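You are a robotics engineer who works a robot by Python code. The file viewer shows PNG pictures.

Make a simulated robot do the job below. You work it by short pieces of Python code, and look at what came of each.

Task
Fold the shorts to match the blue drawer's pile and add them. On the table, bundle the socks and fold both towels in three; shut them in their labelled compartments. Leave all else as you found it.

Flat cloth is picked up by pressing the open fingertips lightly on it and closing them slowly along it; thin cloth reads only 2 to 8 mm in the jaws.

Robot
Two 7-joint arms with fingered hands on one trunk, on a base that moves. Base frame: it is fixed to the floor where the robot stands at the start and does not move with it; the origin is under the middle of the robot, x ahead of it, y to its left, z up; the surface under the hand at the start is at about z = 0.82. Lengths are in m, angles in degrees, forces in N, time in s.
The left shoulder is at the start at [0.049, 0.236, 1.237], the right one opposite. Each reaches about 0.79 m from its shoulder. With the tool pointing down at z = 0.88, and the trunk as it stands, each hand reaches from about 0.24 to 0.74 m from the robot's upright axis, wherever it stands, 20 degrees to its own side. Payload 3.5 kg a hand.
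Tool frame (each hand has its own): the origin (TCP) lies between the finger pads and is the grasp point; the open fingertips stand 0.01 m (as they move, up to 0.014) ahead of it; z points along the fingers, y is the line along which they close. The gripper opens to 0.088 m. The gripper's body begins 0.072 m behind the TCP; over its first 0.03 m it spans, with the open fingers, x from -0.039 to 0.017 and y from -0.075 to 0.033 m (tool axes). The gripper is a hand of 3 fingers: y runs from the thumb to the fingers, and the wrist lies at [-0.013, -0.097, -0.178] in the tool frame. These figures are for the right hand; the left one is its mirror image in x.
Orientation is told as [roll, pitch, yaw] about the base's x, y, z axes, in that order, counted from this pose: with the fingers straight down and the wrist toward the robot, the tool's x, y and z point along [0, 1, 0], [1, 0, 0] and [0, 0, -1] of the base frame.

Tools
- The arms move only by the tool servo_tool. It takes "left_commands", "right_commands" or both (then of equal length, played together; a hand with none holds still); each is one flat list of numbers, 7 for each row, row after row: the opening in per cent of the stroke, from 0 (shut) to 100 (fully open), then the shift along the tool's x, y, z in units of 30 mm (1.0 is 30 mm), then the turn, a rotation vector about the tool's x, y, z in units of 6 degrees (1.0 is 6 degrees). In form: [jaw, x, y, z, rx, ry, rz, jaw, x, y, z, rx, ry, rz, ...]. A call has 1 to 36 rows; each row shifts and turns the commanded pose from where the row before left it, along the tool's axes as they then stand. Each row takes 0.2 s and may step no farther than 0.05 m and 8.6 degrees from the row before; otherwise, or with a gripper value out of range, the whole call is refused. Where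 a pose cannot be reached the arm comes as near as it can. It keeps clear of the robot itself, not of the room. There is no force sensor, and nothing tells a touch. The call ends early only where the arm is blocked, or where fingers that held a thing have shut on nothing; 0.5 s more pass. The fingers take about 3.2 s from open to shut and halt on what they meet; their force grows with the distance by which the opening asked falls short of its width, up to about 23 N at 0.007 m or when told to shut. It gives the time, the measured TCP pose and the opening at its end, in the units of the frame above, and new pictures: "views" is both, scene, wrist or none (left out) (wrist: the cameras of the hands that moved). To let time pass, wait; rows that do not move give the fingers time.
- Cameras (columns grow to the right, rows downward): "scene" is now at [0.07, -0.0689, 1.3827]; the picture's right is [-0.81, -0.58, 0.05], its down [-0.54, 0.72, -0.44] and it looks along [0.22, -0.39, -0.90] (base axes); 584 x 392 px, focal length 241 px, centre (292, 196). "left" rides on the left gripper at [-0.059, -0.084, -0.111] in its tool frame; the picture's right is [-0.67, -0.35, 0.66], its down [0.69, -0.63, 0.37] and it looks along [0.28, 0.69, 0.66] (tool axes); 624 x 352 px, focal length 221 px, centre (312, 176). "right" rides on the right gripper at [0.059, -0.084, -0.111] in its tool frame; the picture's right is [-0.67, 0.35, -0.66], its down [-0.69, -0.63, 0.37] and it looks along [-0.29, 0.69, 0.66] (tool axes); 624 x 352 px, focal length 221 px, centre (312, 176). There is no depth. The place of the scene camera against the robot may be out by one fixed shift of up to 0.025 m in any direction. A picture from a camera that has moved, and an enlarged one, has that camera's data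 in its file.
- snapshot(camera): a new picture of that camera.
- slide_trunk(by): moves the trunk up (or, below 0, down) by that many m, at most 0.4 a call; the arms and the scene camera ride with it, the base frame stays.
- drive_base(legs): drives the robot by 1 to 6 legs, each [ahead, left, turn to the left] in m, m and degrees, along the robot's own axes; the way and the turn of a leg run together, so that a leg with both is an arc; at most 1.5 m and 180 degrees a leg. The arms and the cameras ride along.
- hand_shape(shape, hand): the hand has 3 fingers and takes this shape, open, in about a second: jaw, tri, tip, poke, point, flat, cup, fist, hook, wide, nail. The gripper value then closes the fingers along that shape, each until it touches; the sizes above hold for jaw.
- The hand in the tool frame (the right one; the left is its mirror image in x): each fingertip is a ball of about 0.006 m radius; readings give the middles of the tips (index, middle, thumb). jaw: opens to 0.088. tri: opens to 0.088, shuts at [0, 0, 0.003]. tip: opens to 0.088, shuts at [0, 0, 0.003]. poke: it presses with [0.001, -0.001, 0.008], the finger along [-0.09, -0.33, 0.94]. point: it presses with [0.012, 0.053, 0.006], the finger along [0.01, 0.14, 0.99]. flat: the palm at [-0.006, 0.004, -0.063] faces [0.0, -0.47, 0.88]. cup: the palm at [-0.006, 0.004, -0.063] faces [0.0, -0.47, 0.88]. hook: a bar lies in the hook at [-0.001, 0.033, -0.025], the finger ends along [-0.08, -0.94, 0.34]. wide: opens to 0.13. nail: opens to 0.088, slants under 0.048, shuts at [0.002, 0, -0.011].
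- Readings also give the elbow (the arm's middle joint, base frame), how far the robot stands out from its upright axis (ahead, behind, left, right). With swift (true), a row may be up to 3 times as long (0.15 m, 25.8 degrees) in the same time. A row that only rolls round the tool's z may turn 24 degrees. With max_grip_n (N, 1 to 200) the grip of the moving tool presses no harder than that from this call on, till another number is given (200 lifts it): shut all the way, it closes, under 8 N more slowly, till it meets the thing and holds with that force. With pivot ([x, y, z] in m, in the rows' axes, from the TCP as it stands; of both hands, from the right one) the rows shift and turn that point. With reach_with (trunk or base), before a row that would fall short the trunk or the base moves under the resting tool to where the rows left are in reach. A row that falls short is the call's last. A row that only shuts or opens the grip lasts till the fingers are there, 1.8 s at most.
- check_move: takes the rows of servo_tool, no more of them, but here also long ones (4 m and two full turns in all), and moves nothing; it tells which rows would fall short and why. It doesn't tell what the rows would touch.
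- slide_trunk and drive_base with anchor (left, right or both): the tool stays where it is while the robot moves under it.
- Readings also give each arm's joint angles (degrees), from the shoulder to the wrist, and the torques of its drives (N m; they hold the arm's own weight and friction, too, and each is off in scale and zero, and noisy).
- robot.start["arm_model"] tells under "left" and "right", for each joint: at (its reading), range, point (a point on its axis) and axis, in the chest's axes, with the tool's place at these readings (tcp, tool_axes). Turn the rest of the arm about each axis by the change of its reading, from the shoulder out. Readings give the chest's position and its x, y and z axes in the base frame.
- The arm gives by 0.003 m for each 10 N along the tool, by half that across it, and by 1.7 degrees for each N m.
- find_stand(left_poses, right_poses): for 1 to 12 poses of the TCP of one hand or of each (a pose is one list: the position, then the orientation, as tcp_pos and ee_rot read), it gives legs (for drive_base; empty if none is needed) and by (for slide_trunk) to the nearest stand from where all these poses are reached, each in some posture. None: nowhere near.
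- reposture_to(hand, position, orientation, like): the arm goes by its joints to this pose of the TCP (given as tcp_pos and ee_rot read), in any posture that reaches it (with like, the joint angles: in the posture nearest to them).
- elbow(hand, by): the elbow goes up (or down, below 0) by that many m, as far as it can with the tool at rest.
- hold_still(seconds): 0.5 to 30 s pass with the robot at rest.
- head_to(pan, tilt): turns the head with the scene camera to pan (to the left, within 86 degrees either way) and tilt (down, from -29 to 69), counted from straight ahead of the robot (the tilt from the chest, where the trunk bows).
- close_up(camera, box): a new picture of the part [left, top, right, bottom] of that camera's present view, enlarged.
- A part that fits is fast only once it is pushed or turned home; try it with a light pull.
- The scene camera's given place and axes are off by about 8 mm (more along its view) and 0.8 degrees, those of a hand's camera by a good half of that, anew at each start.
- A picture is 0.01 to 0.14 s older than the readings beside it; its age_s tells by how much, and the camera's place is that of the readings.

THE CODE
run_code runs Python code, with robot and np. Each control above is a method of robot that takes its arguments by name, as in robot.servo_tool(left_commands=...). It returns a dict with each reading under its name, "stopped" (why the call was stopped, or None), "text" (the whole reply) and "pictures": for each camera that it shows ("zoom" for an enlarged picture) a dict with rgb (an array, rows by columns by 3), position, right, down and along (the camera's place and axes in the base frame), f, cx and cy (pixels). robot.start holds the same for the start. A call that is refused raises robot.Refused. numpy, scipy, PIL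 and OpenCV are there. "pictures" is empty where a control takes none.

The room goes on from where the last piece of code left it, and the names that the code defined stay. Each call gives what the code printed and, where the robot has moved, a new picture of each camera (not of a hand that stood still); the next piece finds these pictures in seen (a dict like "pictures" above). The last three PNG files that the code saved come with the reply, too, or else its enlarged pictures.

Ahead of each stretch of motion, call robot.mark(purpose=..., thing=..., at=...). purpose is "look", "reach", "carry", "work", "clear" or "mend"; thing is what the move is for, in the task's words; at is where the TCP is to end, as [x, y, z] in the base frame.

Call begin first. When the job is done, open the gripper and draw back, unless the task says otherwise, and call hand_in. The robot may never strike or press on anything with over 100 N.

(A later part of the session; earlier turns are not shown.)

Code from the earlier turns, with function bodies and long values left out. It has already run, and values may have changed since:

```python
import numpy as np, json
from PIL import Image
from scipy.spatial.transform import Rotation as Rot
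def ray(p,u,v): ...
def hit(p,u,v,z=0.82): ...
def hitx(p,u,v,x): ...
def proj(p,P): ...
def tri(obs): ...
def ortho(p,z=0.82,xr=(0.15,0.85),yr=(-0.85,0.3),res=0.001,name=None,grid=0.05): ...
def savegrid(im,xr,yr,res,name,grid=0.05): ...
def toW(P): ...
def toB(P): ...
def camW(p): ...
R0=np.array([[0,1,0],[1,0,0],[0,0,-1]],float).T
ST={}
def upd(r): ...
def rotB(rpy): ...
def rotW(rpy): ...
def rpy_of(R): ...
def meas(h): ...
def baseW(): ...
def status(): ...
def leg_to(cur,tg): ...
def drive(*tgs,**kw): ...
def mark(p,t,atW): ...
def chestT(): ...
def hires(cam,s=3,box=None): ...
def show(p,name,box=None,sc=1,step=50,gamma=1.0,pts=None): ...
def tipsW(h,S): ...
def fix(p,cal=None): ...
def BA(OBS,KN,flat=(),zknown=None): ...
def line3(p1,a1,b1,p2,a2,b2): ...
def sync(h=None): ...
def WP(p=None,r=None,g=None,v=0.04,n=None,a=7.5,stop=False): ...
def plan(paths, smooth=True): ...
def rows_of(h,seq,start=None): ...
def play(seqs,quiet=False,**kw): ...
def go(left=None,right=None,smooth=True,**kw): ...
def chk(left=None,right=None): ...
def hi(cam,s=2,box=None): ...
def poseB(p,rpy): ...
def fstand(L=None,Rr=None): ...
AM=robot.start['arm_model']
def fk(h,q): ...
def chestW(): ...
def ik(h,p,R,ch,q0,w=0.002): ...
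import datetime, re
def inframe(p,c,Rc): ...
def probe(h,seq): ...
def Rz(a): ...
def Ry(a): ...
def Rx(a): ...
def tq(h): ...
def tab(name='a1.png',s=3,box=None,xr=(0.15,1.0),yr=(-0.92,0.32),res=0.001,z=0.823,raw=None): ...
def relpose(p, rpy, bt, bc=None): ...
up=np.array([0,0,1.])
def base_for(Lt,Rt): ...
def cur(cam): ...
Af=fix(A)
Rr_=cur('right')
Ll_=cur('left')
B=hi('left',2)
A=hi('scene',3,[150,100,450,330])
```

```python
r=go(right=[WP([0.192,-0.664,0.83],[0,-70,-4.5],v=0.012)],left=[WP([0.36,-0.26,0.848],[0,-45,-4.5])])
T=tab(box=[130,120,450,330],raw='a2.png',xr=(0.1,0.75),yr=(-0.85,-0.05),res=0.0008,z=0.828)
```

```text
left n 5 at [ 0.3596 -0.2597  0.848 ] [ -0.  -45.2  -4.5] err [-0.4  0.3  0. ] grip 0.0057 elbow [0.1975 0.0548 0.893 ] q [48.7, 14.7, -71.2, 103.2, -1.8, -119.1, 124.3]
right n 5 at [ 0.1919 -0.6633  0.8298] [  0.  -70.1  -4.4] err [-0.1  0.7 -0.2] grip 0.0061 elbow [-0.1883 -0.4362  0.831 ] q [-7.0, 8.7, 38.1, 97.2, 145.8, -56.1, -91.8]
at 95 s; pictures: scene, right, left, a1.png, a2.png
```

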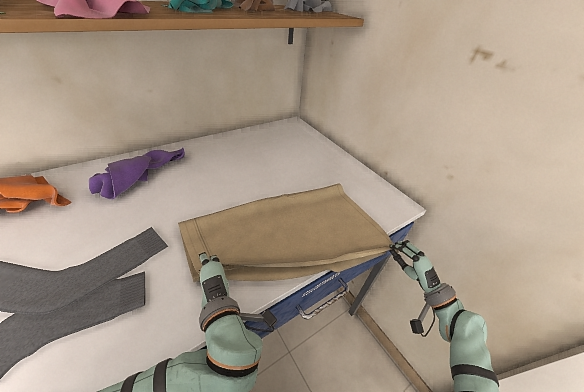

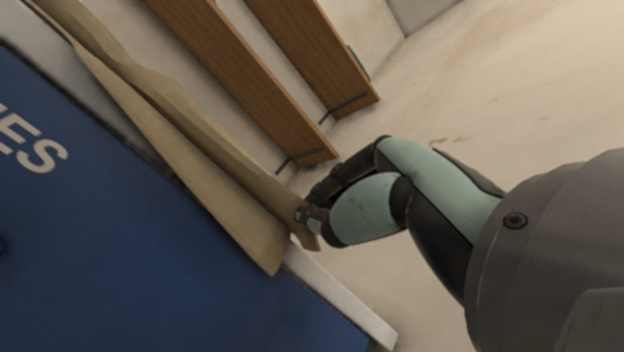

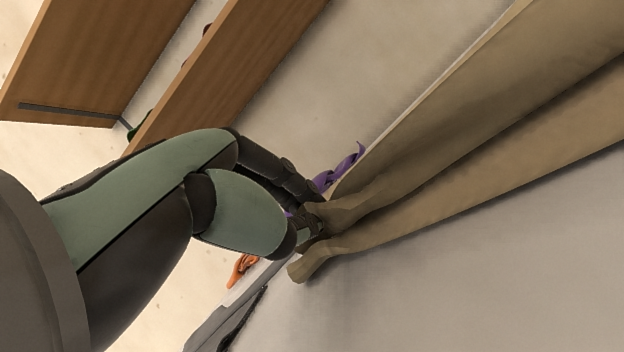

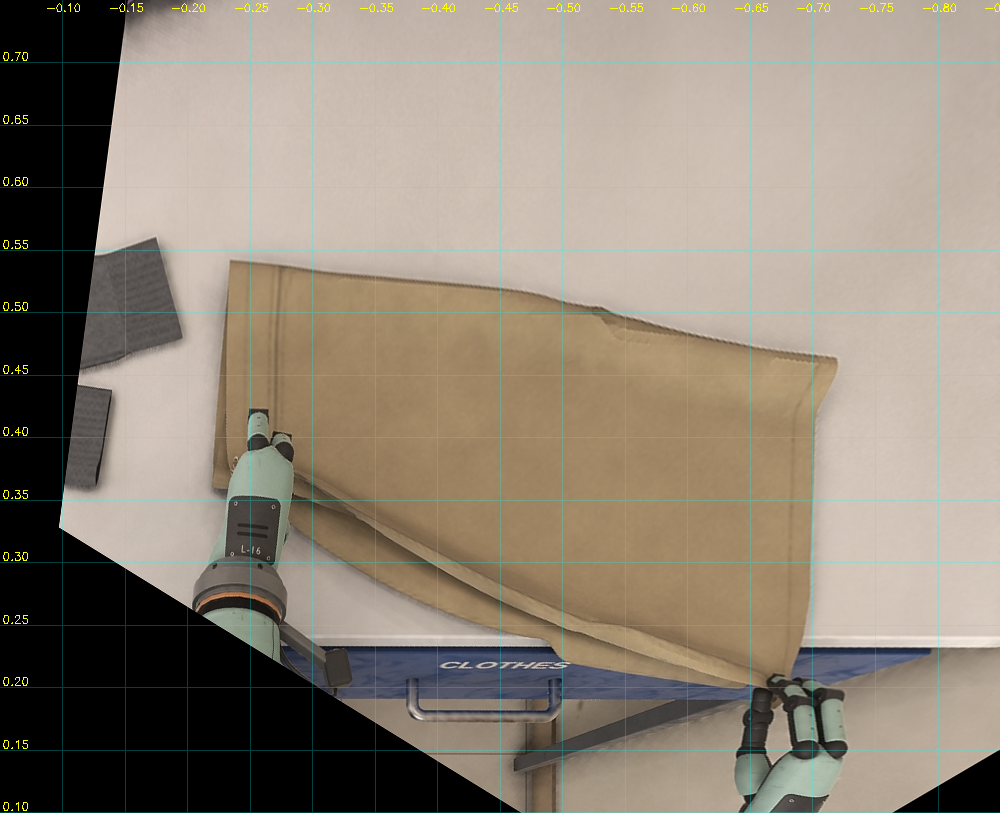

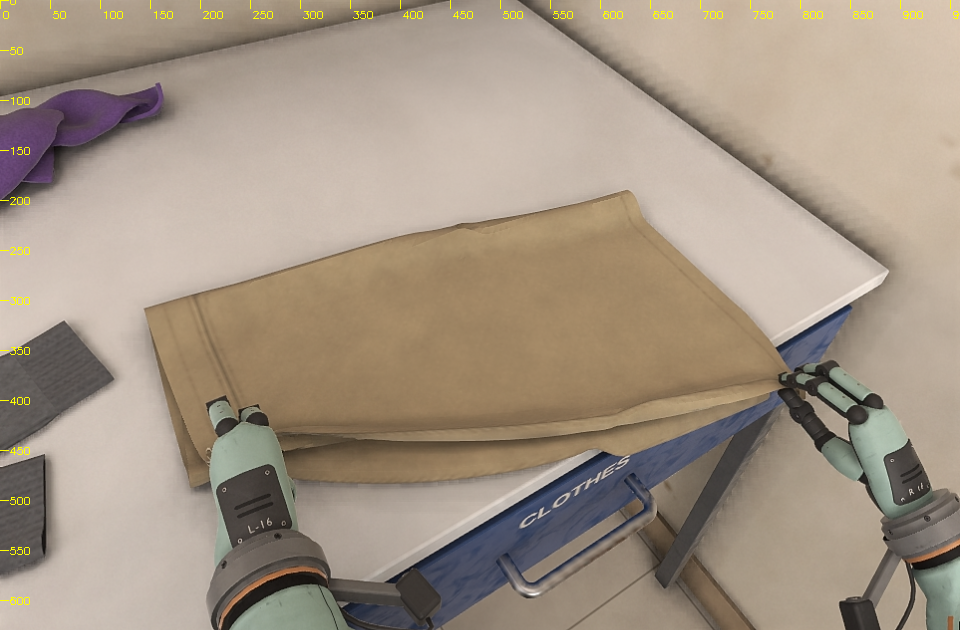

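```python
mark('clear','shorts',[0.13,-0.66,0.90])
r=go(right=[WP([0.192,-0.664,0.83],g=35,n=5,stop=True),WP([0.145,-0.66,0.84],v=0.02),WP([0.16,-0.65,0.93],[0,-30,-4.5],55)],
     left=[WP([0.358,-0.26,0.852],g=32,n=5),WP([0.315,-0.255,0.872],v=0.02),WP([0.31,-0.17,0.95],[0,-20,-4.5],55)])
T=tab(s=4,box=[150,150,430,310],raw='a2.png',xr=(0.1,0.75),yr=(-0.85,-0.05),res=0.0008,z=0.828)
```

```text
left n 14 at [ 0.3098 -0.1694  0.9505] [ -0.1 -20.   -4.4] err [-0.2  0.6  0.5] grip 0.0475 elbow [0.1285 0.0232 0.853 ] q [34.7, 1.6, -37.1, 135.6, 29.8, -149.6, 95.3]
right n 14 at [ 0.159  -0.6498  0.9301] [  0.2 -30.   -4.7] err [-1.   0.2  0.1] grip 0.0473 elbow [-0.2683 -0.6452  1.174 ] q [-67.0, 82.5, 44.1, 129.4, 144.8, 12.1, -66.0]
at 99 s; pictures: scene, right, left, a1.png, a2.png
```

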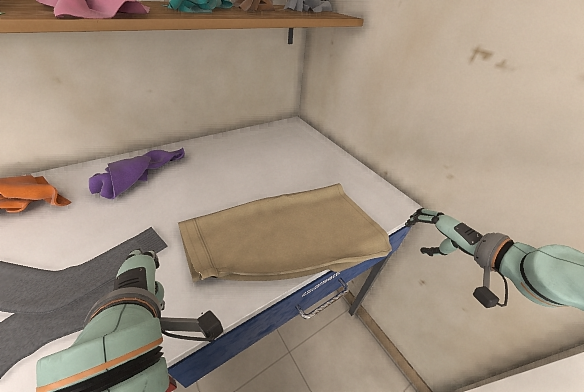

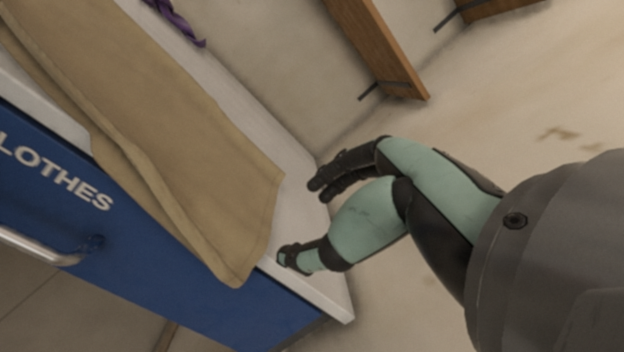

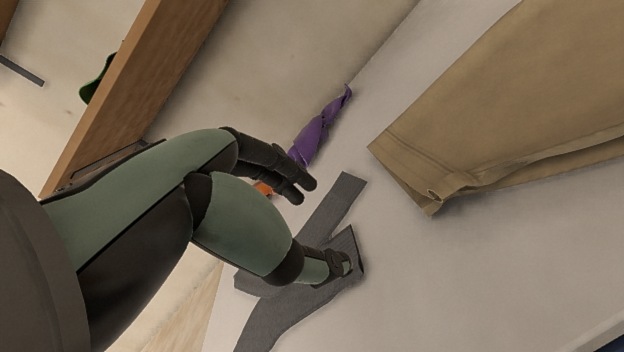

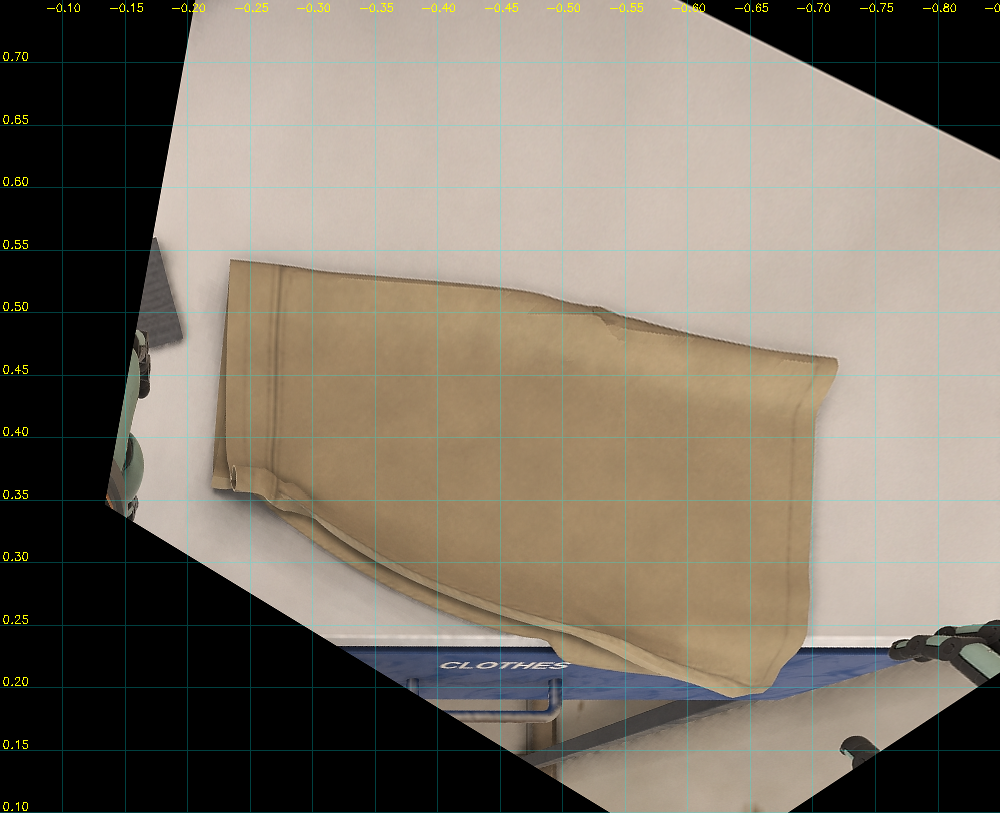

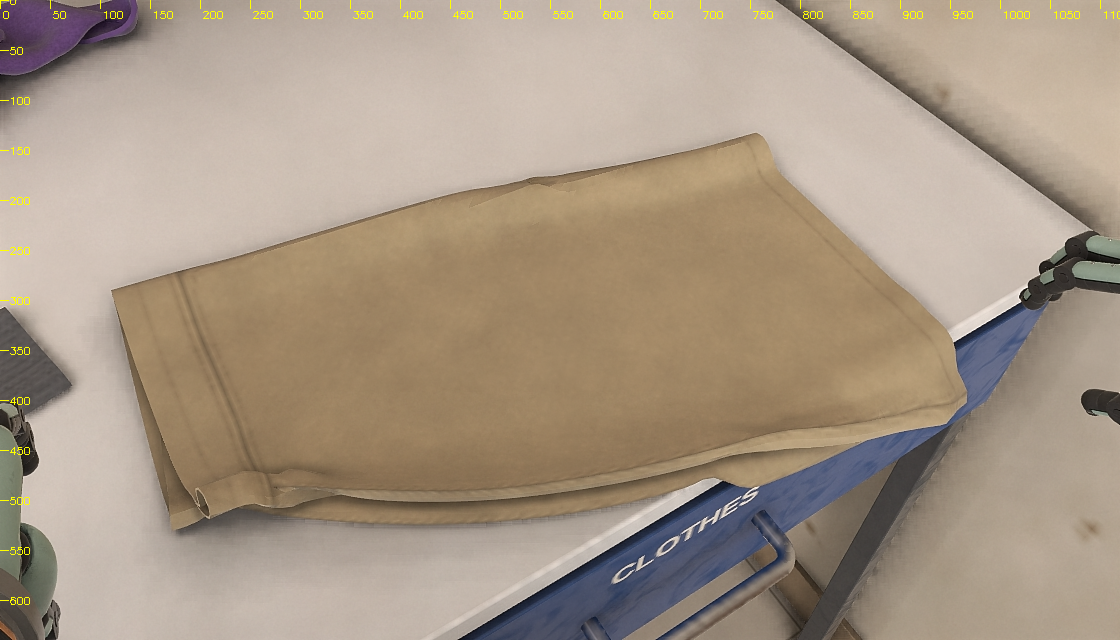

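```python
sync()
def dirv(a): return np.array([np.cos(np.radians(a)),np.sin(np.radians(a)),0])
def cam_of(h,p,R): return p+R@np.array([0.059 if h=='right' else -0.059,-0.084,-0.111])
yl,yr=-118,-70
fl=np.array([0.508,-0.276,0.830]); fr=np.array([0.396,-0.270,0.830])   # stationary fingertips
gl,gr=60,62
pl=fl-dirv(yl)*(0.0065+0.044*gl/100); pr=fr-dirv(yr)*(0.0065+0.044*gr/100)
print('open',pl,pr,'thumbs',2*pl-fl,2*pr-fr)
bt=[-0.02,0.0,-25]
ql,Ql=relpose(pl+up*0.07,[0,-4,yl],bt); qr,Qr=relpose(pr+up*0.07,[0,-4,yr],bt)
print(ql,rpy_of(Ql),qr,rpy_of(Qr))
Lp=[WP([0.40,-0.16,0.94],[0,-10,-55],gl),WP(ql,Ql,gl)]; Rp=[WP([0.30,-0.48,0.93],[0,-5,-10],gr),WP(qr,Qr,gr)]
r=chk(left=Lp,right=Rp)
print(r.keys())
```

```text
open [ 0.5234 -0.247   0.83  ] [ 0.3844 -0.2383  0.83  ] thumbs [ 0.5389 -0.2179  0.83  ] [ 0.3729 -0.2065  0.83  ]
[ 0.4655 -0.2541  0.9   ] [   0.    -4.  -104.6] [ 0.3282 -0.2778  0.9   ] [  0.   -4.  -56.6]
14 rows: right hand would fall short: row 2, 3, 4, 5, 6, 7, 10, 11, 12, 13, 14 (row 2: joint 1, 5 at its end (1 is at the shoulder); short by 0.031 m and 4.0 degrees; the last pose is in reach with the trunk moved by -0.05 m; with reach_with the robot looks for a place from which the rows are in reach)
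left fingertips at the last pose, as now bent (base frame): [[0.361, -0.393, 0.899], [0.374, -0.401, 0.898], [0.397, -0.344, 0.894]]
right fingertips at the last pose, as now bent (base frame): [[0.256, -0.382, 0.898], [0.243, -0.386, 0.898], [0.233, -0.327, 0.894]]
dict_keys(['stopped', 'text', 'right hand would fall short', 'left fingertips at the last pose, as now bent (base frame)', 'right fingertips at the last pose, as now bent (base frame)', 'pictures'])
at 99 s; pictures: scene
```

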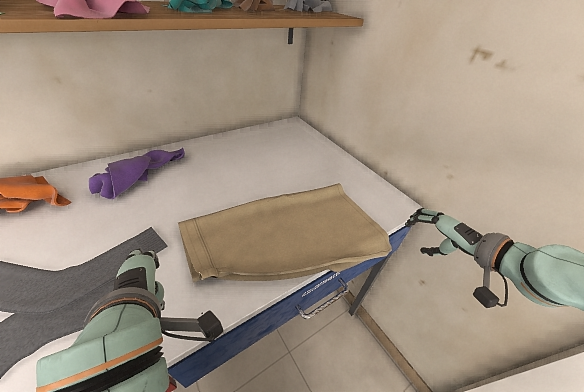

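```python
def ikbest(h,p,R,ch=None,q0=(45,45,-20,90,55,-100,50)):
    return ik(h,p,R,ch or chestW(),np.array(q0,float))
def repost(h,p,R,like=None):
    pb=poseB(p,R); kw={} if like is None else {'like':[float(x) for x in like]}
    r=upd(robot.reposture_to(hand=h,position=pb[:3],orientation=pb[3:],**kw)); sync(h)
    print(h,meas(h)[0],rpy_of(meas(h)[1]),toW(ST[h+'_elbow']),ST[h+'_joint angles'],ST['stopped']); return r
for q0 in[(45,45,-20,90,55,-100,50),(60,45,-30,80,20,-110,10),(70,60,-50,80,20,-100,0)]:
    print('R',ikbest('right',qr,Qr,q0=q0))
print('L',ikbest('left',ql,Ql,q0=ST['left_joint angles']))
```

```text
R (array([  39.3454,  -20.    ,  -21.924 ,  103.6034,   18.2637, -161.    ,  122.18  ]), np.float64(0.0009339123400479092), np.float64(0.36102408686217846), array([ 0.057, -0.285,  0.884]))
R (array([  39.3454,  -20.    ,  -21.9242,  103.6034,   18.2626, -161.    ,  122.1783]), np.float64(0.0009333941259531336), np.float64(0.36114658679117484), array([ 0.057, -0.285,  0.884]))
R (array([  39.3454,  -20.    ,  -21.9245,  103.6035,   18.2623, -161.    ,  122.178 ]), np.float64(0.0009324589193886548), np.float64(0.36134779531447625), array([ 0.057, -0.285,  0.884]))
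L (array([  70.9565,    1.1397,    8.0308,   52.957 ,   85.3904, -122.9209,  -25.5432]), np.float64(3.966696634871705e-05), np.float64(0.009231083046996517), array([ 0.2543, -0.034 ,  0.9947]))
at 99 s; pictures: none, as the robot has not moved
```

```python
c,Rc=chestW(); print(c,np.degrees(np.arcsin(-Rc[2,0])),baseW())
CHZ=[0.93,0.990,1.0426,1.095,1.1256,1.2258,1.38]; CHX=[0.105,0.079,0.058,0.034,0.0235,-0.012,-0.03]; CHP=[26,20.8,16.4,12,9.8,3.8,0]
def chest_at(b,z):
    Rb=Rz(b[2]); return np.array([b[0],b[1],z])+Rb@[np.interp(z,CHZ,CHX),0,0], Rb@Ry(np.interp(z,CHZ,CHP))
# fast fk + jacobian
AX={h:np.array([np.array(a)/np.linalg.norm(a) for a in AM[h]['axis']]) for h in AM}; PTS={h:np.array(AM[h]['point']) for h in AM}; Q0={h:np.array(AM[h]['at']) for h in AM}; RG={h:np.array(AM[h]['range']) for h in AM}
def rod(a,t):
    K=np.array([[0,-a[2],a[1]],[a[2],0,-a[0]],[-a[1],a[0],0]]); return np.eye(3)+np.sin(t)*K+(1-np.cos(t))*K@K
def fkj(h,q):
    R=np.eye(3);t=np.zeros(3);Pp=[];Aa=[]
    for i in range(7):
        a=AX[h][i];p=PTS[h][i];Pp.append(R@p+t);Aa.append(R@a);Ri=rod(a,np.radians(q[i]-Q0[h][i]));t=R@(p-Ri@p)+t;R=R@Ri
    x=R@np.array(AM[h]['tcp'])+t;Pp=np.array(Pp);Aa=np.array(Aa)
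    return x,R@np.array(AM[h]['tool_axes']).T,Pp,np.vstack([np.cross(Aa,x-Pp).T,Aa.T*0.3])
QN=np.array([45,45,-20,85,50,-90,50.])
def ik2(h,p,R,ch,q0=QN,it=40):
    c,Rc=ch;pl=Rc.T@(np.array(p)-c);Rl=Rc.T@R;q=np.array(q0,float);lo,hi_=RG[h][:,0],RG[h][:,1]
    for k in range(it):
        x,Rq,Pp,J=fkj(h,q);M=Rl@Rq.T;e=np.concatenate([pl-x,0.3*Rot.from_matrix(M).as_rotvec()])
        Ji=J.T@np.linalg.inv(J@J.T+1e-4*np.eye(6));dq=Ji@e
        if k<it-6:
            g=-np.radians(q-QN)*0.08+np.radians(np.clip(lo+30-q,0,None)-np.clip(q-hi_+30,0,None))*0.6
            dq=dq+(np.eye(7)-Ji@J)@g
        m=np.abs(dq).max(); dq*=min(1,0.35/(m+1e-9)); q=np.clip(q+np.degrees(dq),lo+1,hi_-1)
    x,Rq,Pp,J=fkj(h,q); err=np.linalg.norm(pl-x)+0.1*np.linalg.norm(Rot.from_matrix(Rl@Rq.T).as_rotvec())
    mg=np.minimum(q-lo,hi_-q); mg[3]=min(q[3]-22,hi_[3]-q[3]+10)
    return dict(q=q,err=err,mg=mg.min() if err<0.002 else -err*1000,elbow=c+Rc@Pp[3],wrist=c+Rc@Pp[5])
def ev(b,z,L=(),Rr=(),verbose=False):
    ch=chest_at(b,z); m=1e9
    for h,ps in(('left',L),('right',Rr)):
        for p,r_ in ps:
            s=ik2(h,p,r_ if np.shape(r_)==(3,3) else rotW(r_),ch); m=min(m,s['mg'])
            if verbose: print(h,np.round(s['q']),round(s['mg'],1),'elbow',s['elbow'])
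    return m
res=[]
for z in(1.13,1.2,1.27):
  for hd in(-25,-35,-45,-55):
    for x in(-0.08,-0.02,0.03):
      for y in(-0.06,0.0,0.06,0.12):
        res.append((round(ev([x,y,hd],z,[(pl,[0,-4,yl])],[(pr,[0,-4,yr])]),1),z,hd,x,y))
res.sort(reverse=True); print(res[:20])
```

```text
[-0.0992 -0.147   1.1247] 9.712242913679027 [ -0.1204  -0.1398 -11.6   ]
[(np.float64(20.0), 1.13, -45, 0.03, 0.12), (np.float64(19.8), 1.13, -45, -0.02, 0.12), (np.float64(19.0), 1.13, -35, 0.03, 0.12), (np.float64(18.7), 1.2, -45, 0.03, 0.06), (np.float64(18.0), 1.2, -55, 0.03, 0.12), (np.float64(17.4), 1.13, -55, 0.03, 0.12), (np.float64(16.1), 1.2, -35, 0.03, 0.0), (np.float64(15.9), 1.2, -35, 0.03, 0.06), (np.float64(15.7), 1.2, -45, -0.02, 0.06), (np.float64(15.2), 1.2, -35, -0.02, 0.0), (np.float64(14.8), 1.13, -55, -0.02, 0.12), (np.float64(14.7), 1.2, -25, 0.03, 0.0), (np.float64(14.5), 1.2, -45, 0.03, 0.12), (np.float64(14.1), 1.13, -35, -0.02, 0.06), (np.float64(13.5), 1.13, -25, 0.03, 0.06), (np.float64(13.5), 1.13, -45, -0.02, 0.06), (np.float64(13.4), 1.2, -55, 0.03, 0.06), (np.float64(13.1), 1.27, -45, 0.03, 0.0), (np.float64(12.8), 1.2, -45, 0.03, 0.0), (np.float64(12.6), 1.13, -35, 0.03, 0.06)]
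at 99 s; pictures: none, as the robot has not moved
```

```python
yl,yr=-113,-57
fl=np.array([0.510,-0.276,0.830]); fr=np.array([0.404,-0.269,0.830]); gl,gr=60,66
pl=fl-dirv(yl)*(0.0065+0.044*gl/100); pr=fr-dirv(yr)*(0.0065+0.044*gr/100); print(pl,pr,2*pl-fl,2*pr-fr)
bt=[-0.02,0.03,-35]
print(ev(bt,1.16,[(pl,[0,-4,yl])],[(pr,[0,-4,yr])],True))
ql,Ql=relpose(pl+up*0.06,[0,-4,yl],bt); qr,Qr=relpose(pr+up*0.06,[0,-4,yr],bt)
s=ik2('right',qr,Qr,chestW()); print(qr,s); print(ql,ik2('left',ql,Ql,chestW()))
```

```text
[ 0.5229 -0.2457  0.83  ] [ 0.3846 -0.2392  0.83  ] [ 0.5357 -0.2154  0.83  ] [ 0.3653 -0.2094  0.83  ]
left [ 57.  15. -12.  52.  88. -93. -36.] 30.3 elbow [0.3877 0.0654 0.9895]
right [  40.   -2.  -41.   92.   26. -127.  112.] 21.4 elbow [ 0.0599 -0.2532  0.9114]
21.397475472103157
[ 0.3578 -0.2261  0.89  ] {'q': array([  42.9732,  -14.6278,  -27.8129,  100.334 ,   22.1441, -143.2131,  103.4136]), 'err': np.float64(2.5967340769421634e-16), 'mg': np.float64(8.372184681176359), 'elbow': array([ 0.0738, -0.3084,  0.8862]), 'wrist': array([ 0.26  , -0.1763,  1.0606])}
[ 0.4873 -0.1772  0.89  ] {'q': array([  61.4508,   21.4293,  -13.18  ,   67.8017,   98.4944, -105.2788,  -16.1572]), 'err': np.float64(1.9125412189637958e-16), 'mg': np.float64(44.42926983350369), 'elbow': array([0.2649, 0.073 , 0.9725]), 'wrist': array([ 0.4992, -0.0681,  1.0606])}
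at 99 s; pictures: none, as the robot has not moved
```

```python
mark('reach','shorts',pr+up*0.07)
r=upd(robot.slide_trunk(by=0.035)); sync()
ql,Ql=relpose(pl+up*0.075,[0,-4,yl],bt); qr,Qr=relpose(pr+up*0.075,[0,-4,yr],bt)
r=go(left=[WP([0.42,-0.15,0.95],[0,-10,-45],gl),WP(ql,Ql,gl)])
s=ik2('right',qr,Qr,chestW()); r=repost('right',qr,Qr,s['q'])
r=drive(bt); status(); sync()
```

```text
left n 12 at [ 0.4867 -0.1782  0.9063] [ -0.1  -4.  -89.8] err [-0.5 -1.   1.3] grip 0.0525 elbow [0.2621 0.0914 1.03  ] q [61.8, 26.1, -25.5, 62.4, 103.7, -93.0, -23.4]
right [ 0.3573 -0.2264  0.905 ] [  0.   -3.9 -33.7] [ 0.0986 -0.3743  0.942 ] [48.5, -0.6, -39.8, 98.1, 48.7, -150.3, 128.0] None
t 110.9 stopped stopped in leg 1: the robot was blocked; the commanded pose is now the measured one baseW [ -0.03     0.0124 -33.6   ] chestW [-0.0179  0.0096  1.1619] trunk [-0.238, 0.216] out [0.65, 0.26, 0.38, 0.3]
left [ 0.5228 -0.2423  0.9049] [  -0.1   -4.1 -111.2] grip 0.0525 elbow [0.4111 0.0891 1.028 ] q [61.5, 26.2, -25.5, 63.2, 103.4, -92.9, -22.8]
right [ 0.3836 -0.2418  0.9048] [ -0.1  -3.9 -55.4] grip 0.0473 elbow [ 0.0871 -0.2841  0.942 ] q [48.5, -0.5, -39.8, 98.2, 48.7, -150.3, 127.9]
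at 111 s; pictures: scene, right, left
```

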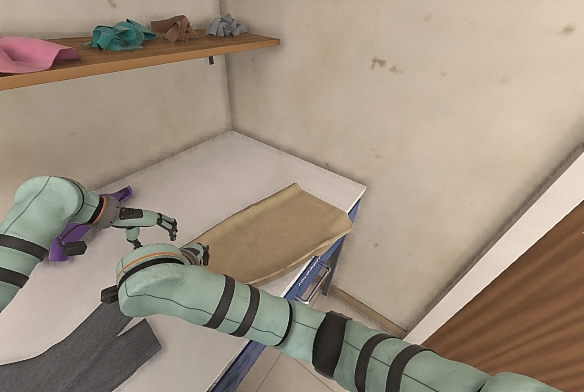

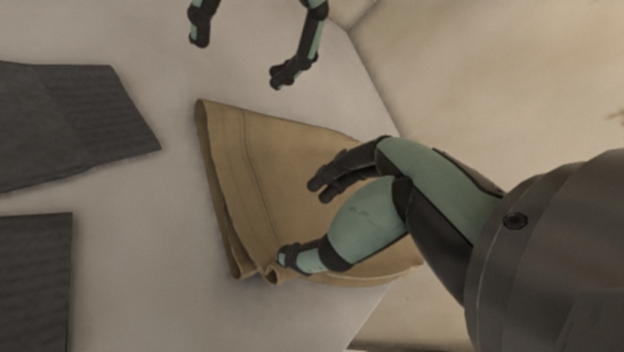

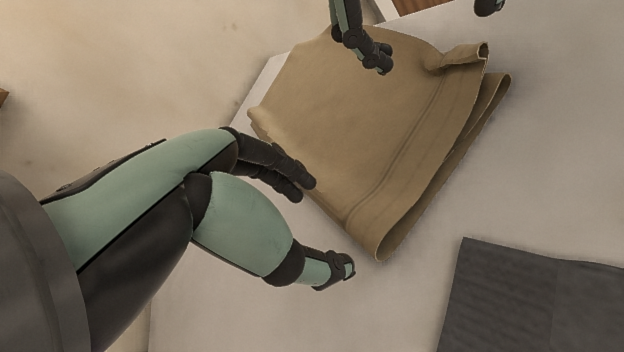

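```python
b=baseW(); Rb=Rz(b[2])
def bodyprobe(h,zz,yy,Rr):
    xs=np.arange(0.30,0.0,-0.01); B0=np.array([b[0],b[1],0])
    seq=[(B0+Rb@[0.42,yy+(0.1 if h=='left' else -0.1),zz],Rb@Rr,0)]+[(B0+Rb@[x,yy,zz],Rb@Rr,0) for x in xs]
    s=probe(h,seq); m=re.search(r'\(row (\d+): ([^;]*); short by ([\d.]+) m and ([\d.]+)',s)
    return (round(float(xs[int(m.group(1))-2]+float(m.group(3))),3),m.group(1),m.group(2)[:25]) if m else s[:60]
for zz in(0.80,0.72,0.66):
    print(zz,[bodyprobe('left',zz,yy,Ry(50)@rotW([0,0,-90])) for yy in(0.0,0.06,0.10,0.14)])
Lh=fix(hi('left',3,[300,0,624,352])); Rh=fix(hi('right',3,[130,50,400,330]))
show(Lh,'a1.png'); show(Rh,'a2.png')
r=chk(left=[WP(pl,[0,-4,yl],gl)],right=[WP(pr,[0,-4,yr],gr)])
```

```text
0.8 ['every row is in reach', (0.101, '23', 'the arm would meet the ro'), 'every row is in reach', (0.104, '22', 'the arm would meet the ro')]
0.72 [(0.037, '1', 'the arm is stretched'), (0.037, '1', 'the arm is stretched'), (0.04, '1', 'the arm is stretched'), (0.052, '1', 'the arm is stretched')]
0.66 [(0.104, '1', 'the arm is stretched'), (0.103, '1', 'the arm is stretched'), (0.108, '1', 'the arm is stretched'), (0.117, '1', 'the arm is stretched')]
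2 rows: every row is in reach
left fingertips at the last pose, as now bent (base frame): [[0.411, -0.4, 0.83], [0.424, -0.409, 0.83], [0.456, -0.353, 0.826]]
right fingertips at the last pose, as now bent (base frame): [[0.319, -0.361, 0.83], [0.306, -0.365, 0.83], [0.297, -0.305, 0.825]]
at 111 s; pictures: scene, a1.png, a2.png
```

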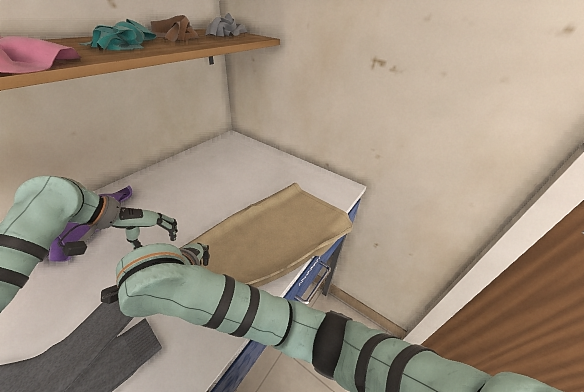

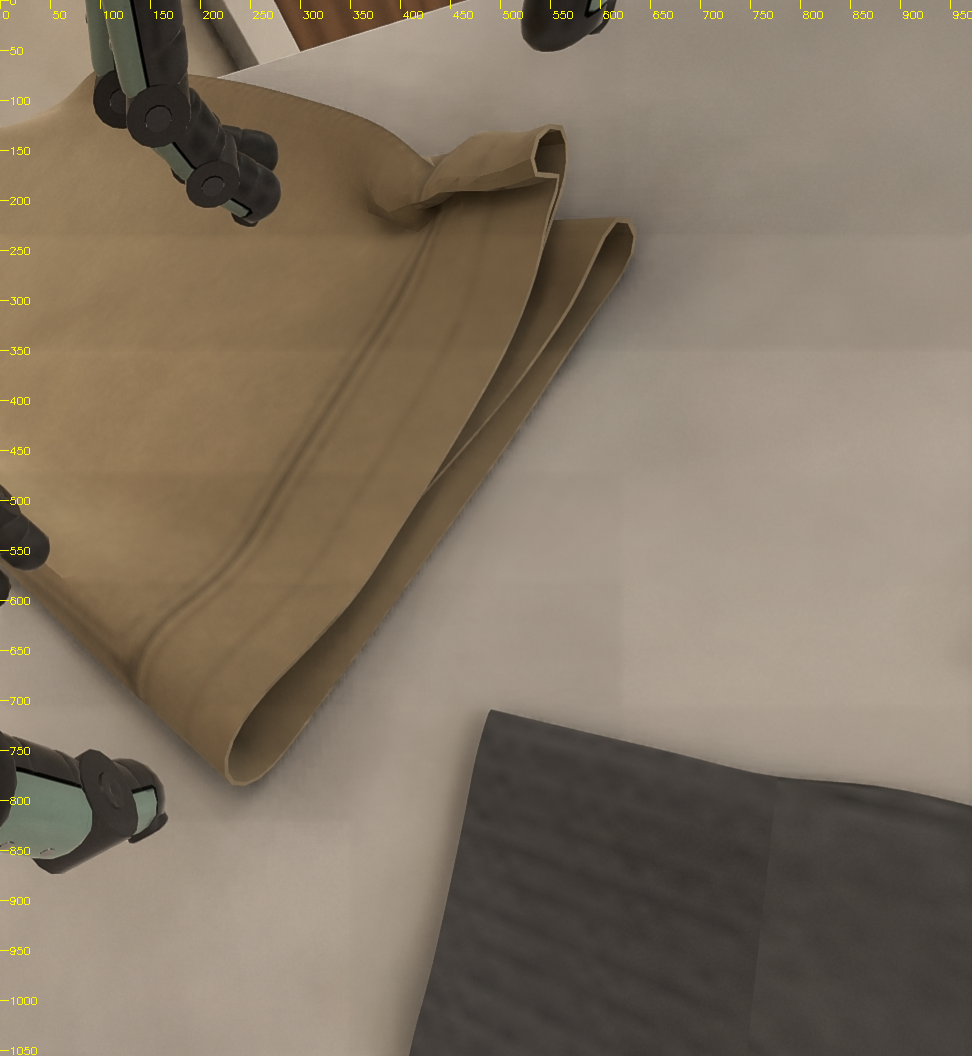

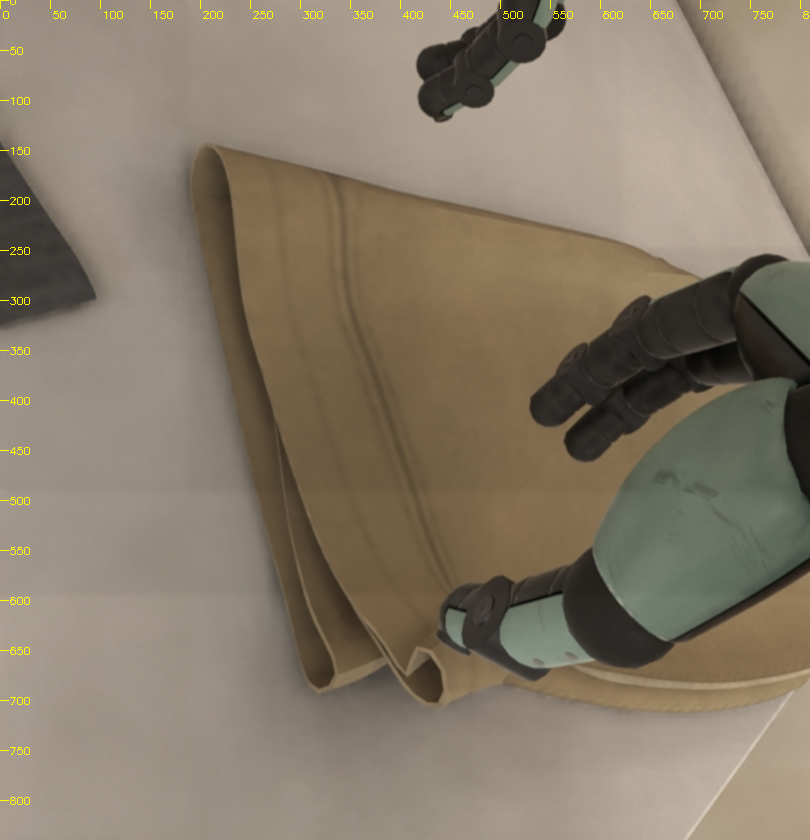

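```python
for n,a,b_ in(('seam',(232,783),(205,146)),('low',(625,223),(318,690)),('top',(553,127),(435,705)),('sock',(490,710),(96,298))):
    print(n,tri([(Lh,*a),(Rh,*b_)]))
print('top edge',[hit(Lh,u,v,0.832) for u,v in[(280,680),(370,580),(430,490),(510,340)]])
print('low edge',[hit(Lh,u,v,0.821) for u,v in[(290,750),(400,600),(520,420),(600,310)]])
```

```text
seam (array([ 0.533 , -0.2332,  0.8322]), [array([-3.5, -2.7]), array([-3.6,  0.3])])
low (array([ 0.3597, -0.2159,  0.8334]), [array([4.1, 1.1]), array([ 3.6, -1.6])])
top (array([ 0.3443, -0.2353,  0.8518]), [array([3.3, 1.1]), array([ 3. , -1.4])])
sock (array([ 0.4834, -0.1941,  0.8198]), [array([-2.7, -1.6]), array([-2.5,  0.2])])
top edge [array([ 0.5026, -0.2351,  0.832 ]), array([ 0.4676, -0.2276,  0.832 ]), array([ 0.4394, -0.226 ,  0.832 ]), array([ 0.3937, -0.2279,  0.832 ])]
low edge [array([ 0.5178, -0.2285,  0.821 ]), array([ 0.4675, -0.2234,  0.821 ]), array([ 0.4103, -0.2202,  0.821 ]), array([ 0.376 , -0.2168,  0.821 ])]
at 111 s; pictures: none, as the robot has not moved
```

```python
def gap(g): return 0.0065+0.044*g/100
gr=76; fr=np.array([0.405,-0.268,0.830]); pr=fr-dirv(yr)*gap(gr)
mark('reach','shorts',pr)
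r=go(left=[WP(pl+up*0.03,[0,-4,yl],gl,v=0.025),WP(pl,v=0.009,stop=True)],right=[WP(pr+up*0.03,[0,-4,yr],gr,n=3),WP(pr,v=0.009)]); tq('left'); tq('right')
```

```text
left n 7 at [ 0.5212 -0.2467  0.8326] [   0.1   -4.2 -113.1] err [-1.7 -1.   2.6] grip 0.0529 elbow [0.3936 0.0739 1.009 ] q [59.3, 20.9, -25.1, 51.6, 99.3, -86.4, -37.6]
right n 7 at [ 0.3815 -0.2346  0.8319] [  0.1  -4.  -57.1] err [-1.8 -0.1  1.9] grip 0.0678 elbow [ 0.0754 -0.3018  0.937 ] q [47.8, 4.1, -50.6, 91.1, 42.5, -134.2, 130.3]
left tips [[-0.0052, 0.033, 0.0022], [0.0089, 0.0312, 0.0031], [0.0001, -0.0331, 0.0025]] tq [12.03, 2.18, 1.63, 1.85, -0.11, -0.2, 0.05] tipsW z [np.float64(0.8328), np.float64(0.8318), np.float64(0.8277)]
right tips [[0.0057, 0.0402, 0.0034], [-0.0095, 0.0389, 0.0026], [0.0, -0.0399, 0.0027]] tq [9.72, -1.84, 2.85, 3.71, 0.1, 0.03, -0.03] tipsW z [np.float64(0.8313), np.float64(0.832), np.float64(0.8264)]
at 113 s; pictures: scene, right, left
```

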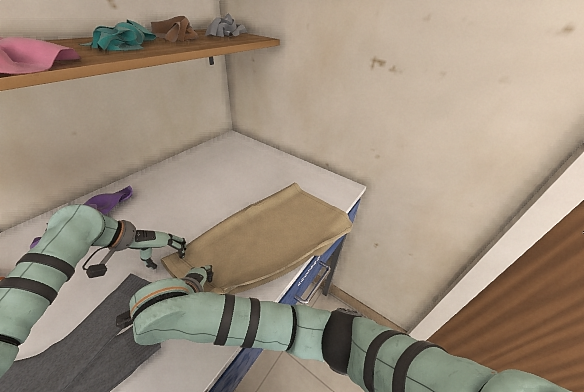

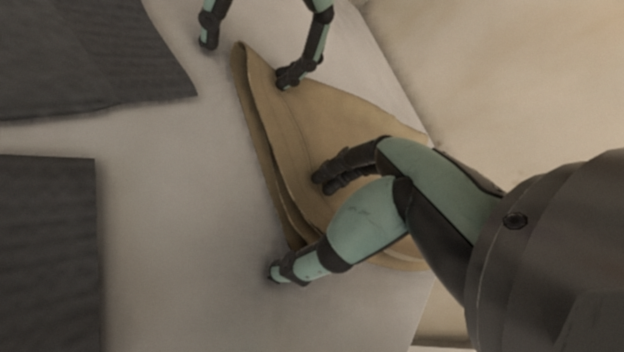

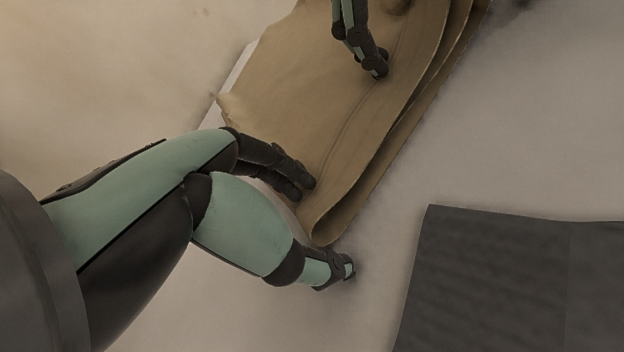

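```python
mark('work','shorts',fr+up*0.06)
cl=fl-dirv(yl)*0.008; cr=fr-dirv(yr)*0.008
r=go(left=[WP(cl+up*0.001,[0,-7,yl],0,n=14,stop=True),WP(n=3,stop=True)],right=[WP(cr+up*0.001,[0,-7,yr],0,n=14),WP(n=3)],smooth=False)
r=go(left=[WP(cl+[0.003,-0.012,0.06],v=0.02)],right=[WP(cr+[-0.006,-0.012,0.06],v=0.02)]); tq('left'); tq('right')
A=hi('left',3,[230,30,560,320]); B=hi('right',3,[150,30,420,320]); 
Image.fromarray(np.hstack([A['rgb'],B['rgb']])).save('a1.png')
```

```text
left n 17 at [ 0.5112 -0.2692  0.835 ] [   0.    -7.  -112.9] err [-1.9 -0.5  4. ] grip 0.0059 elbow [0.3874 0.0587 1.011 ] q [60.7, 18.1, -24.4, 48.3, 99.2, -83.9, -39.9]
right n 17 at [ 0.399  -0.2616  0.8337] [  0.3  -7.3 -57. ] err [-1.6 -0.3  2.7] grip 0.0069 elbow [ 0.0814 -0.3199  0.95  ] q [51.0, 7.2, -52.0, 88.0, 39.8, -127.6, 127.6]
left n 4 at [ 0.5148 -0.2815  0.8904] [  -0.2   -6.8 -112.9] err [-1.3 -0.8  0.4] grip 0.0036 elbow [0.3982 0.0534 1.034 ] q [65.0, 19.7, -24.5, 51.7, 101.6, -88.8, -31.7]
right n 4 at [ 0.3937 -0.2747  0.8902] [  0.3  -7.1 -57. ] err [-0.9 -1.4  0.2] grip 0.0023 elbow [ 0.0848 -0.3169  0.952 ] q [50.9, 6.0, -43.5, 95.4, 45.4, -140.2, 126.5]
left tips [[-0.0057, 0.0063, 0.0037], [0.0103, 0.0086, 0.0027], [0.0017, -0.0033, -0.0006]] tq [16.42, 3.56, 5.02, 3.35, 0.19, 0.32, 0.01] tipsW z [np.float64(0.8875), np.float64(0.8887), np.float64(0.8906)]
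right tips [[0.0072, 0.0067, 0.0035], [-0.0094, 0.0098, 0.0032], [-0.0019, -0.0034, 0.0002]] tq [12.01, -2.47, 2.92, 4.22, -0.35, -0.33, -0.03] tipsW z [np.float64(0.8876), np.float64(0.8882), np.float64(0.8896)]
at 118 s; pictures: scene, right, left, a1.png
```

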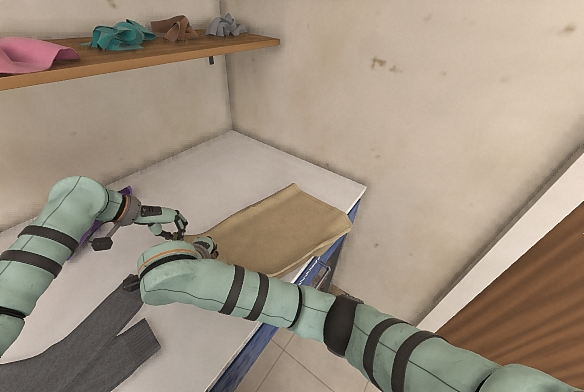

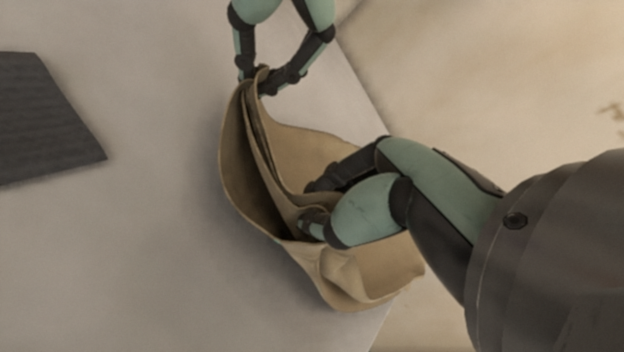

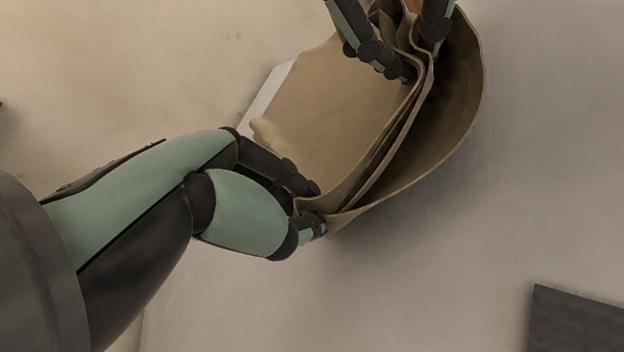

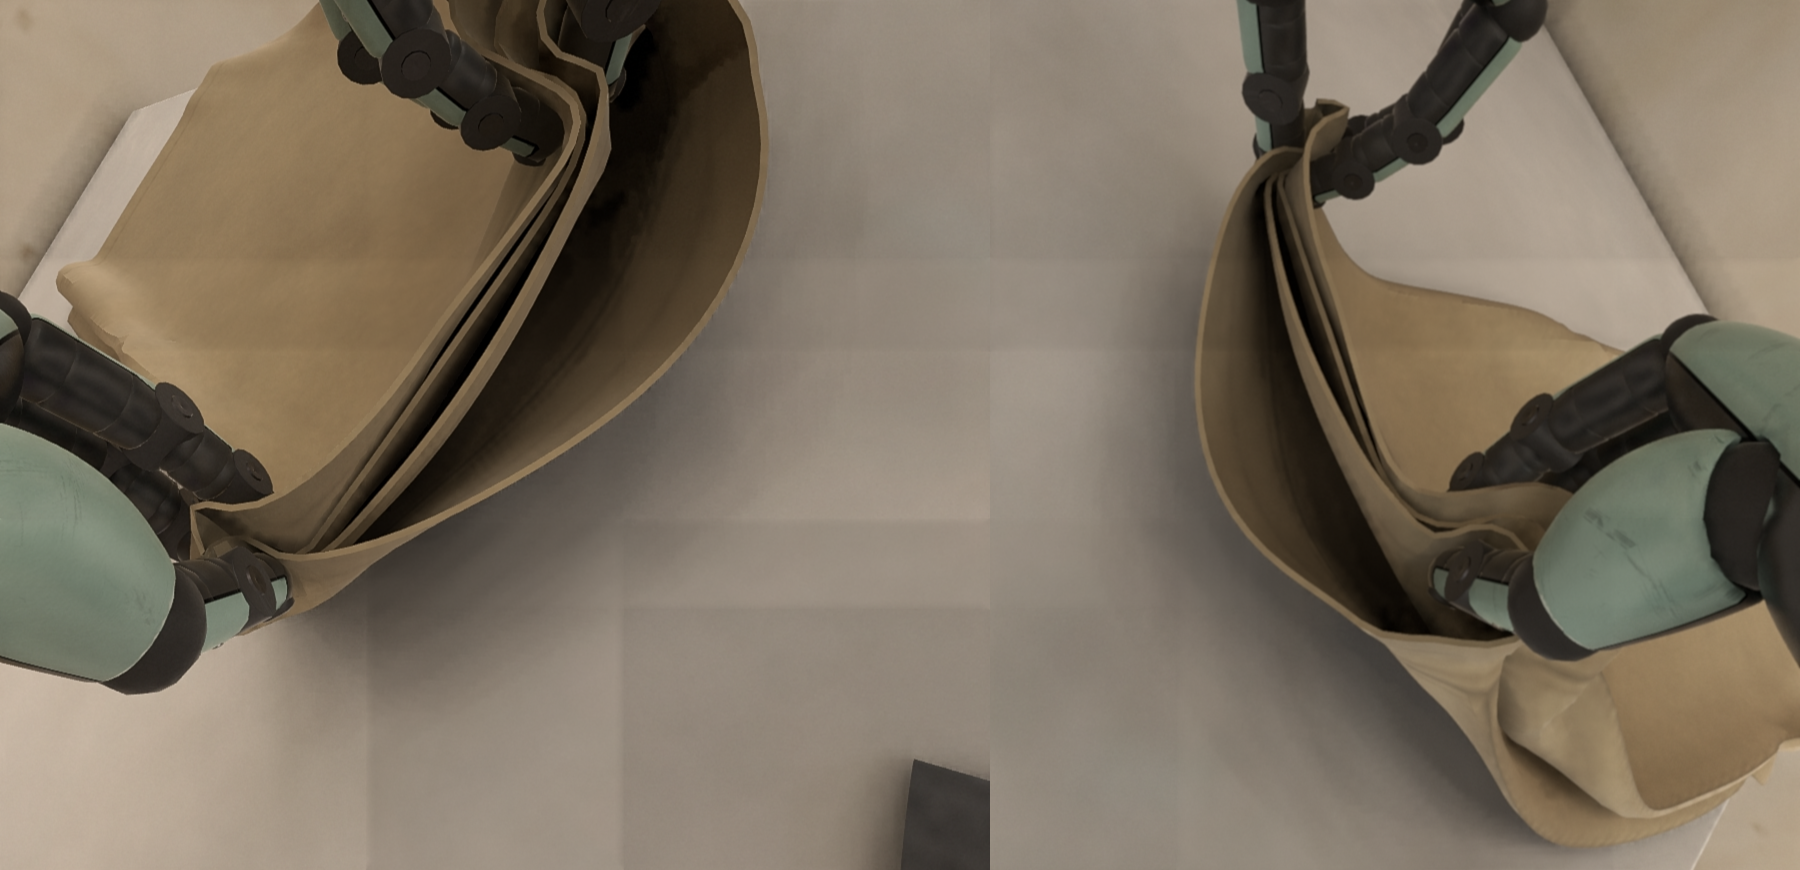

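```python
def pair(C,psi,phi,half,toe=(-12,12),roll=(-14,14)):
    lat=Rz(psi)@[0,1,0]; C=np.array(C,float)
    return [(C+s*half*lat, Rz(psi)@Ry(phi)@Rz(t)@Rx(r_)@R0) for s,t,r_ in((1,toe[0],roll[0]),(-1,toe[1],roll[1]))]
def evp(b,z,ps,verbose=False):
    return [round(ev(b,z,[p[0]],[p[1]],verbose),0) for p in ps]
hs=0.061
bc=baseW()
lift=[pair([0.455,-0.29,1.0],-90,-15,hs,(-18,28),(-5,5)),pair([0.46,-0.29,1.15],-80,-30,hs,(-15,20),(-10,10)),pair([0.47,-0.29,1.32],-60,-50,hs),pair([0.47,-0.29,1.32],-34,-50,hs)]
print('lift',evp(bc,1.162,lift,True))
yc=-0.325
lay=[pair([0.43,yc,1.31],0,-50,hs),pair([0.32,yc,1.18],0,-35,hs),pair([0.21,yc,1.075],0,-25,hs),pair([0.32,yc,0.97],0,-8,hs),pair([0.44,yc,0.85],0,5,hs)]
for z in(1.162,1.22,1.28):
    for x in(-0.16,-0.2,-0.24): print(z,x,evp([x,yc,0],z,lay))
```

```text
left [  68.   17.   -8.   61.   98. -101.  -17.] 38.9 elbow [0.3998 0.0405 1.044 ]
right [  51.  -15.  -21.   97.   14. -144.   99.] 7.6 elbow [ 0.1155 -0.2194  0.9585]
left [ 71.  24.  -4.  75. 101. -94.   1.] 47.4 elbow [0.424  0.0629 1.075 ]
right [  67.  -15.  -16.  101.    9. -145.   86.] 8.1 elbow [ 0.1605 -0.2298  1.0199]
left [ 78.  34.  -6.  90.  82. -75.  23.] 56.6 elbow [0.4458 0.0881 1.1263]
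right [  86.    7.  -17.  103.   27. -131.   78.] 29.7 elbow [ 0.1774 -0.329   1.1231]
left [ 79.  34. -15. 108.  56. -95.  62.] 46.3 elbow [0.4456 0.0843 1.132 ]
right [ 83.  27. -18. 105.  50. -99.  65.] 48.5 elbow [ 0.121  -0.4228  1.1357]
lift [np.float64(8.0), np.float64(8.0), np.float64(30.0), np.float64(46.0)]
1.162 -0.16 [np.float64(47.0), np.float64(21.0), np.float64(-85.0), np.float64(31.0), np.float64(42.0)]
1.162 -0.2 [np.float64(53.0), np.float64(29.0), np.float64(-25.0), np.float64(40.0), np.float64(39.0)]
1.162 -0.24 [np.float64(52.0), np.float64(37.0), np.float64(15.0), np.float64(49.0), np.float64(18.0)]
1.22 -0.16 [np.float64(47.0), np.float64(22.0), np.float64(-44.0), np.float64(39.0), np.float64(37.0)]
1.22 -0.2 [np.float64(51.0), np.float64(31.0), np.float64(13.0), np.float64(47.0), np.float64(17.0)]
1.22 -0.24 [np.float64(50.0), np.float64(40.0), np.float64(20.0), np.float64(46.0), np.float64(-24.0)]
1.28 -0.16 [np.float64(45.0), np.float64(24.0), np.float64(-3.0), np.float64(46.0), np.float64(19.0)]
1.28 -0.2 [np.float64(50.0), np.float64(33.0), np.float64(18.0), np.float64(45.0), np.float64(-25.0)]
1.28 -0.24 [np.float64(49.0), np.float64(42.0), np.float64(25.0), np.float64(43.0), np.float64(-68.0)]
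at 118 s; pictures: none, as the robot has not moved
```

```python
def pairWPs(ps,v=0.035,**kw):
    return dict(left=[WP(p[0][0],p[0][1],v=v,**kw) for p in ps],right=[WP(p[1][0],p[1][1],v=v,**kw) for p in ps])
sync()
lift=[pair([0.455,-0.31,1.0],-84,-20,hs,(-18,28),(-5,5)),pair([0.47,-0.34,1.15],-72,-35,hs,(-15,20),(-10,10)),pair([0.49,-0.35,1.29],-52,-48,hs),pair([0.515,-0.352,1.32],-33.6,-50,hs)]
print(evp(baseW(),1.162,lift))
r=chk(**pairWPs(lift))
if 'every row' in r['text']:
    mark('work','shorts',[0.48,-0.40,1.32])
    r=go(**pairWPs(lift,v=0.03)); tq('left');tq('right')
```

```text
[np.float64(17.0), np.float64(26.0), np.float64(45.0), np.float64(52.0)]
17 rows: every row is in reach
left fingertips at the last pose, as now bent (base frame): [[0.442, -0.445, 1.323], [0.457, -0.439, 1.325], [0.447, -0.434, 1.318]]
right fingertips at the last pose, as now bent (base frame): [[0.367, -0.515, 1.323], [0.361, -0.531, 1.325], [0.356, -0.517, 1.317]]
left n 18 at [ 0.5463 -0.3017  1.32  ] [ -0.1 -48.9 -51.8] err [-2.5 -0.5  0. ] grip 0.0013 elbow [0.4295 0.0454 1.144 ] q [83.5, 27.3, -16.4, 90.5, 45.9, -81.9, 51.5]
right n 18 at [ 0.4829 -0.4036  1.3193] [  0.3 -48.4 -15.6] err [ 1.7 -0.8 -0.7] grip 0.0021 elbow [ 0.0819 -0.4598  1.19  ] q [88.8, 41.4, -32.5, 90.5, 52.1, -73.2, 62.2]
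left tips [[-0.0051, 0.0052, 0.0033], [0.0087, 0.0095, 0.004], [0.0039, -0.0032, 0.0007]] tq [15.82, 2.83, 5.28, 1.81, -0.24, 0.34, 0.1] tipsW z [np.float64(1.3218), np.float64(1.3245), np.float64(1.3171)]
right tips [[0.0062, 0.0071, 0.0029], [-0.0103, 0.0092, 0.0043], [-0.0019, -0.0034, 0.0002]] tq [16.06, 4.33, 5.73, 1.23, -0.54, 0.3, -0.03] tipsW z [np.float64(1.3227), np.float64(1.3233), np.float64(1.3166)]
at 123 s; pictures: scene, right, left
```

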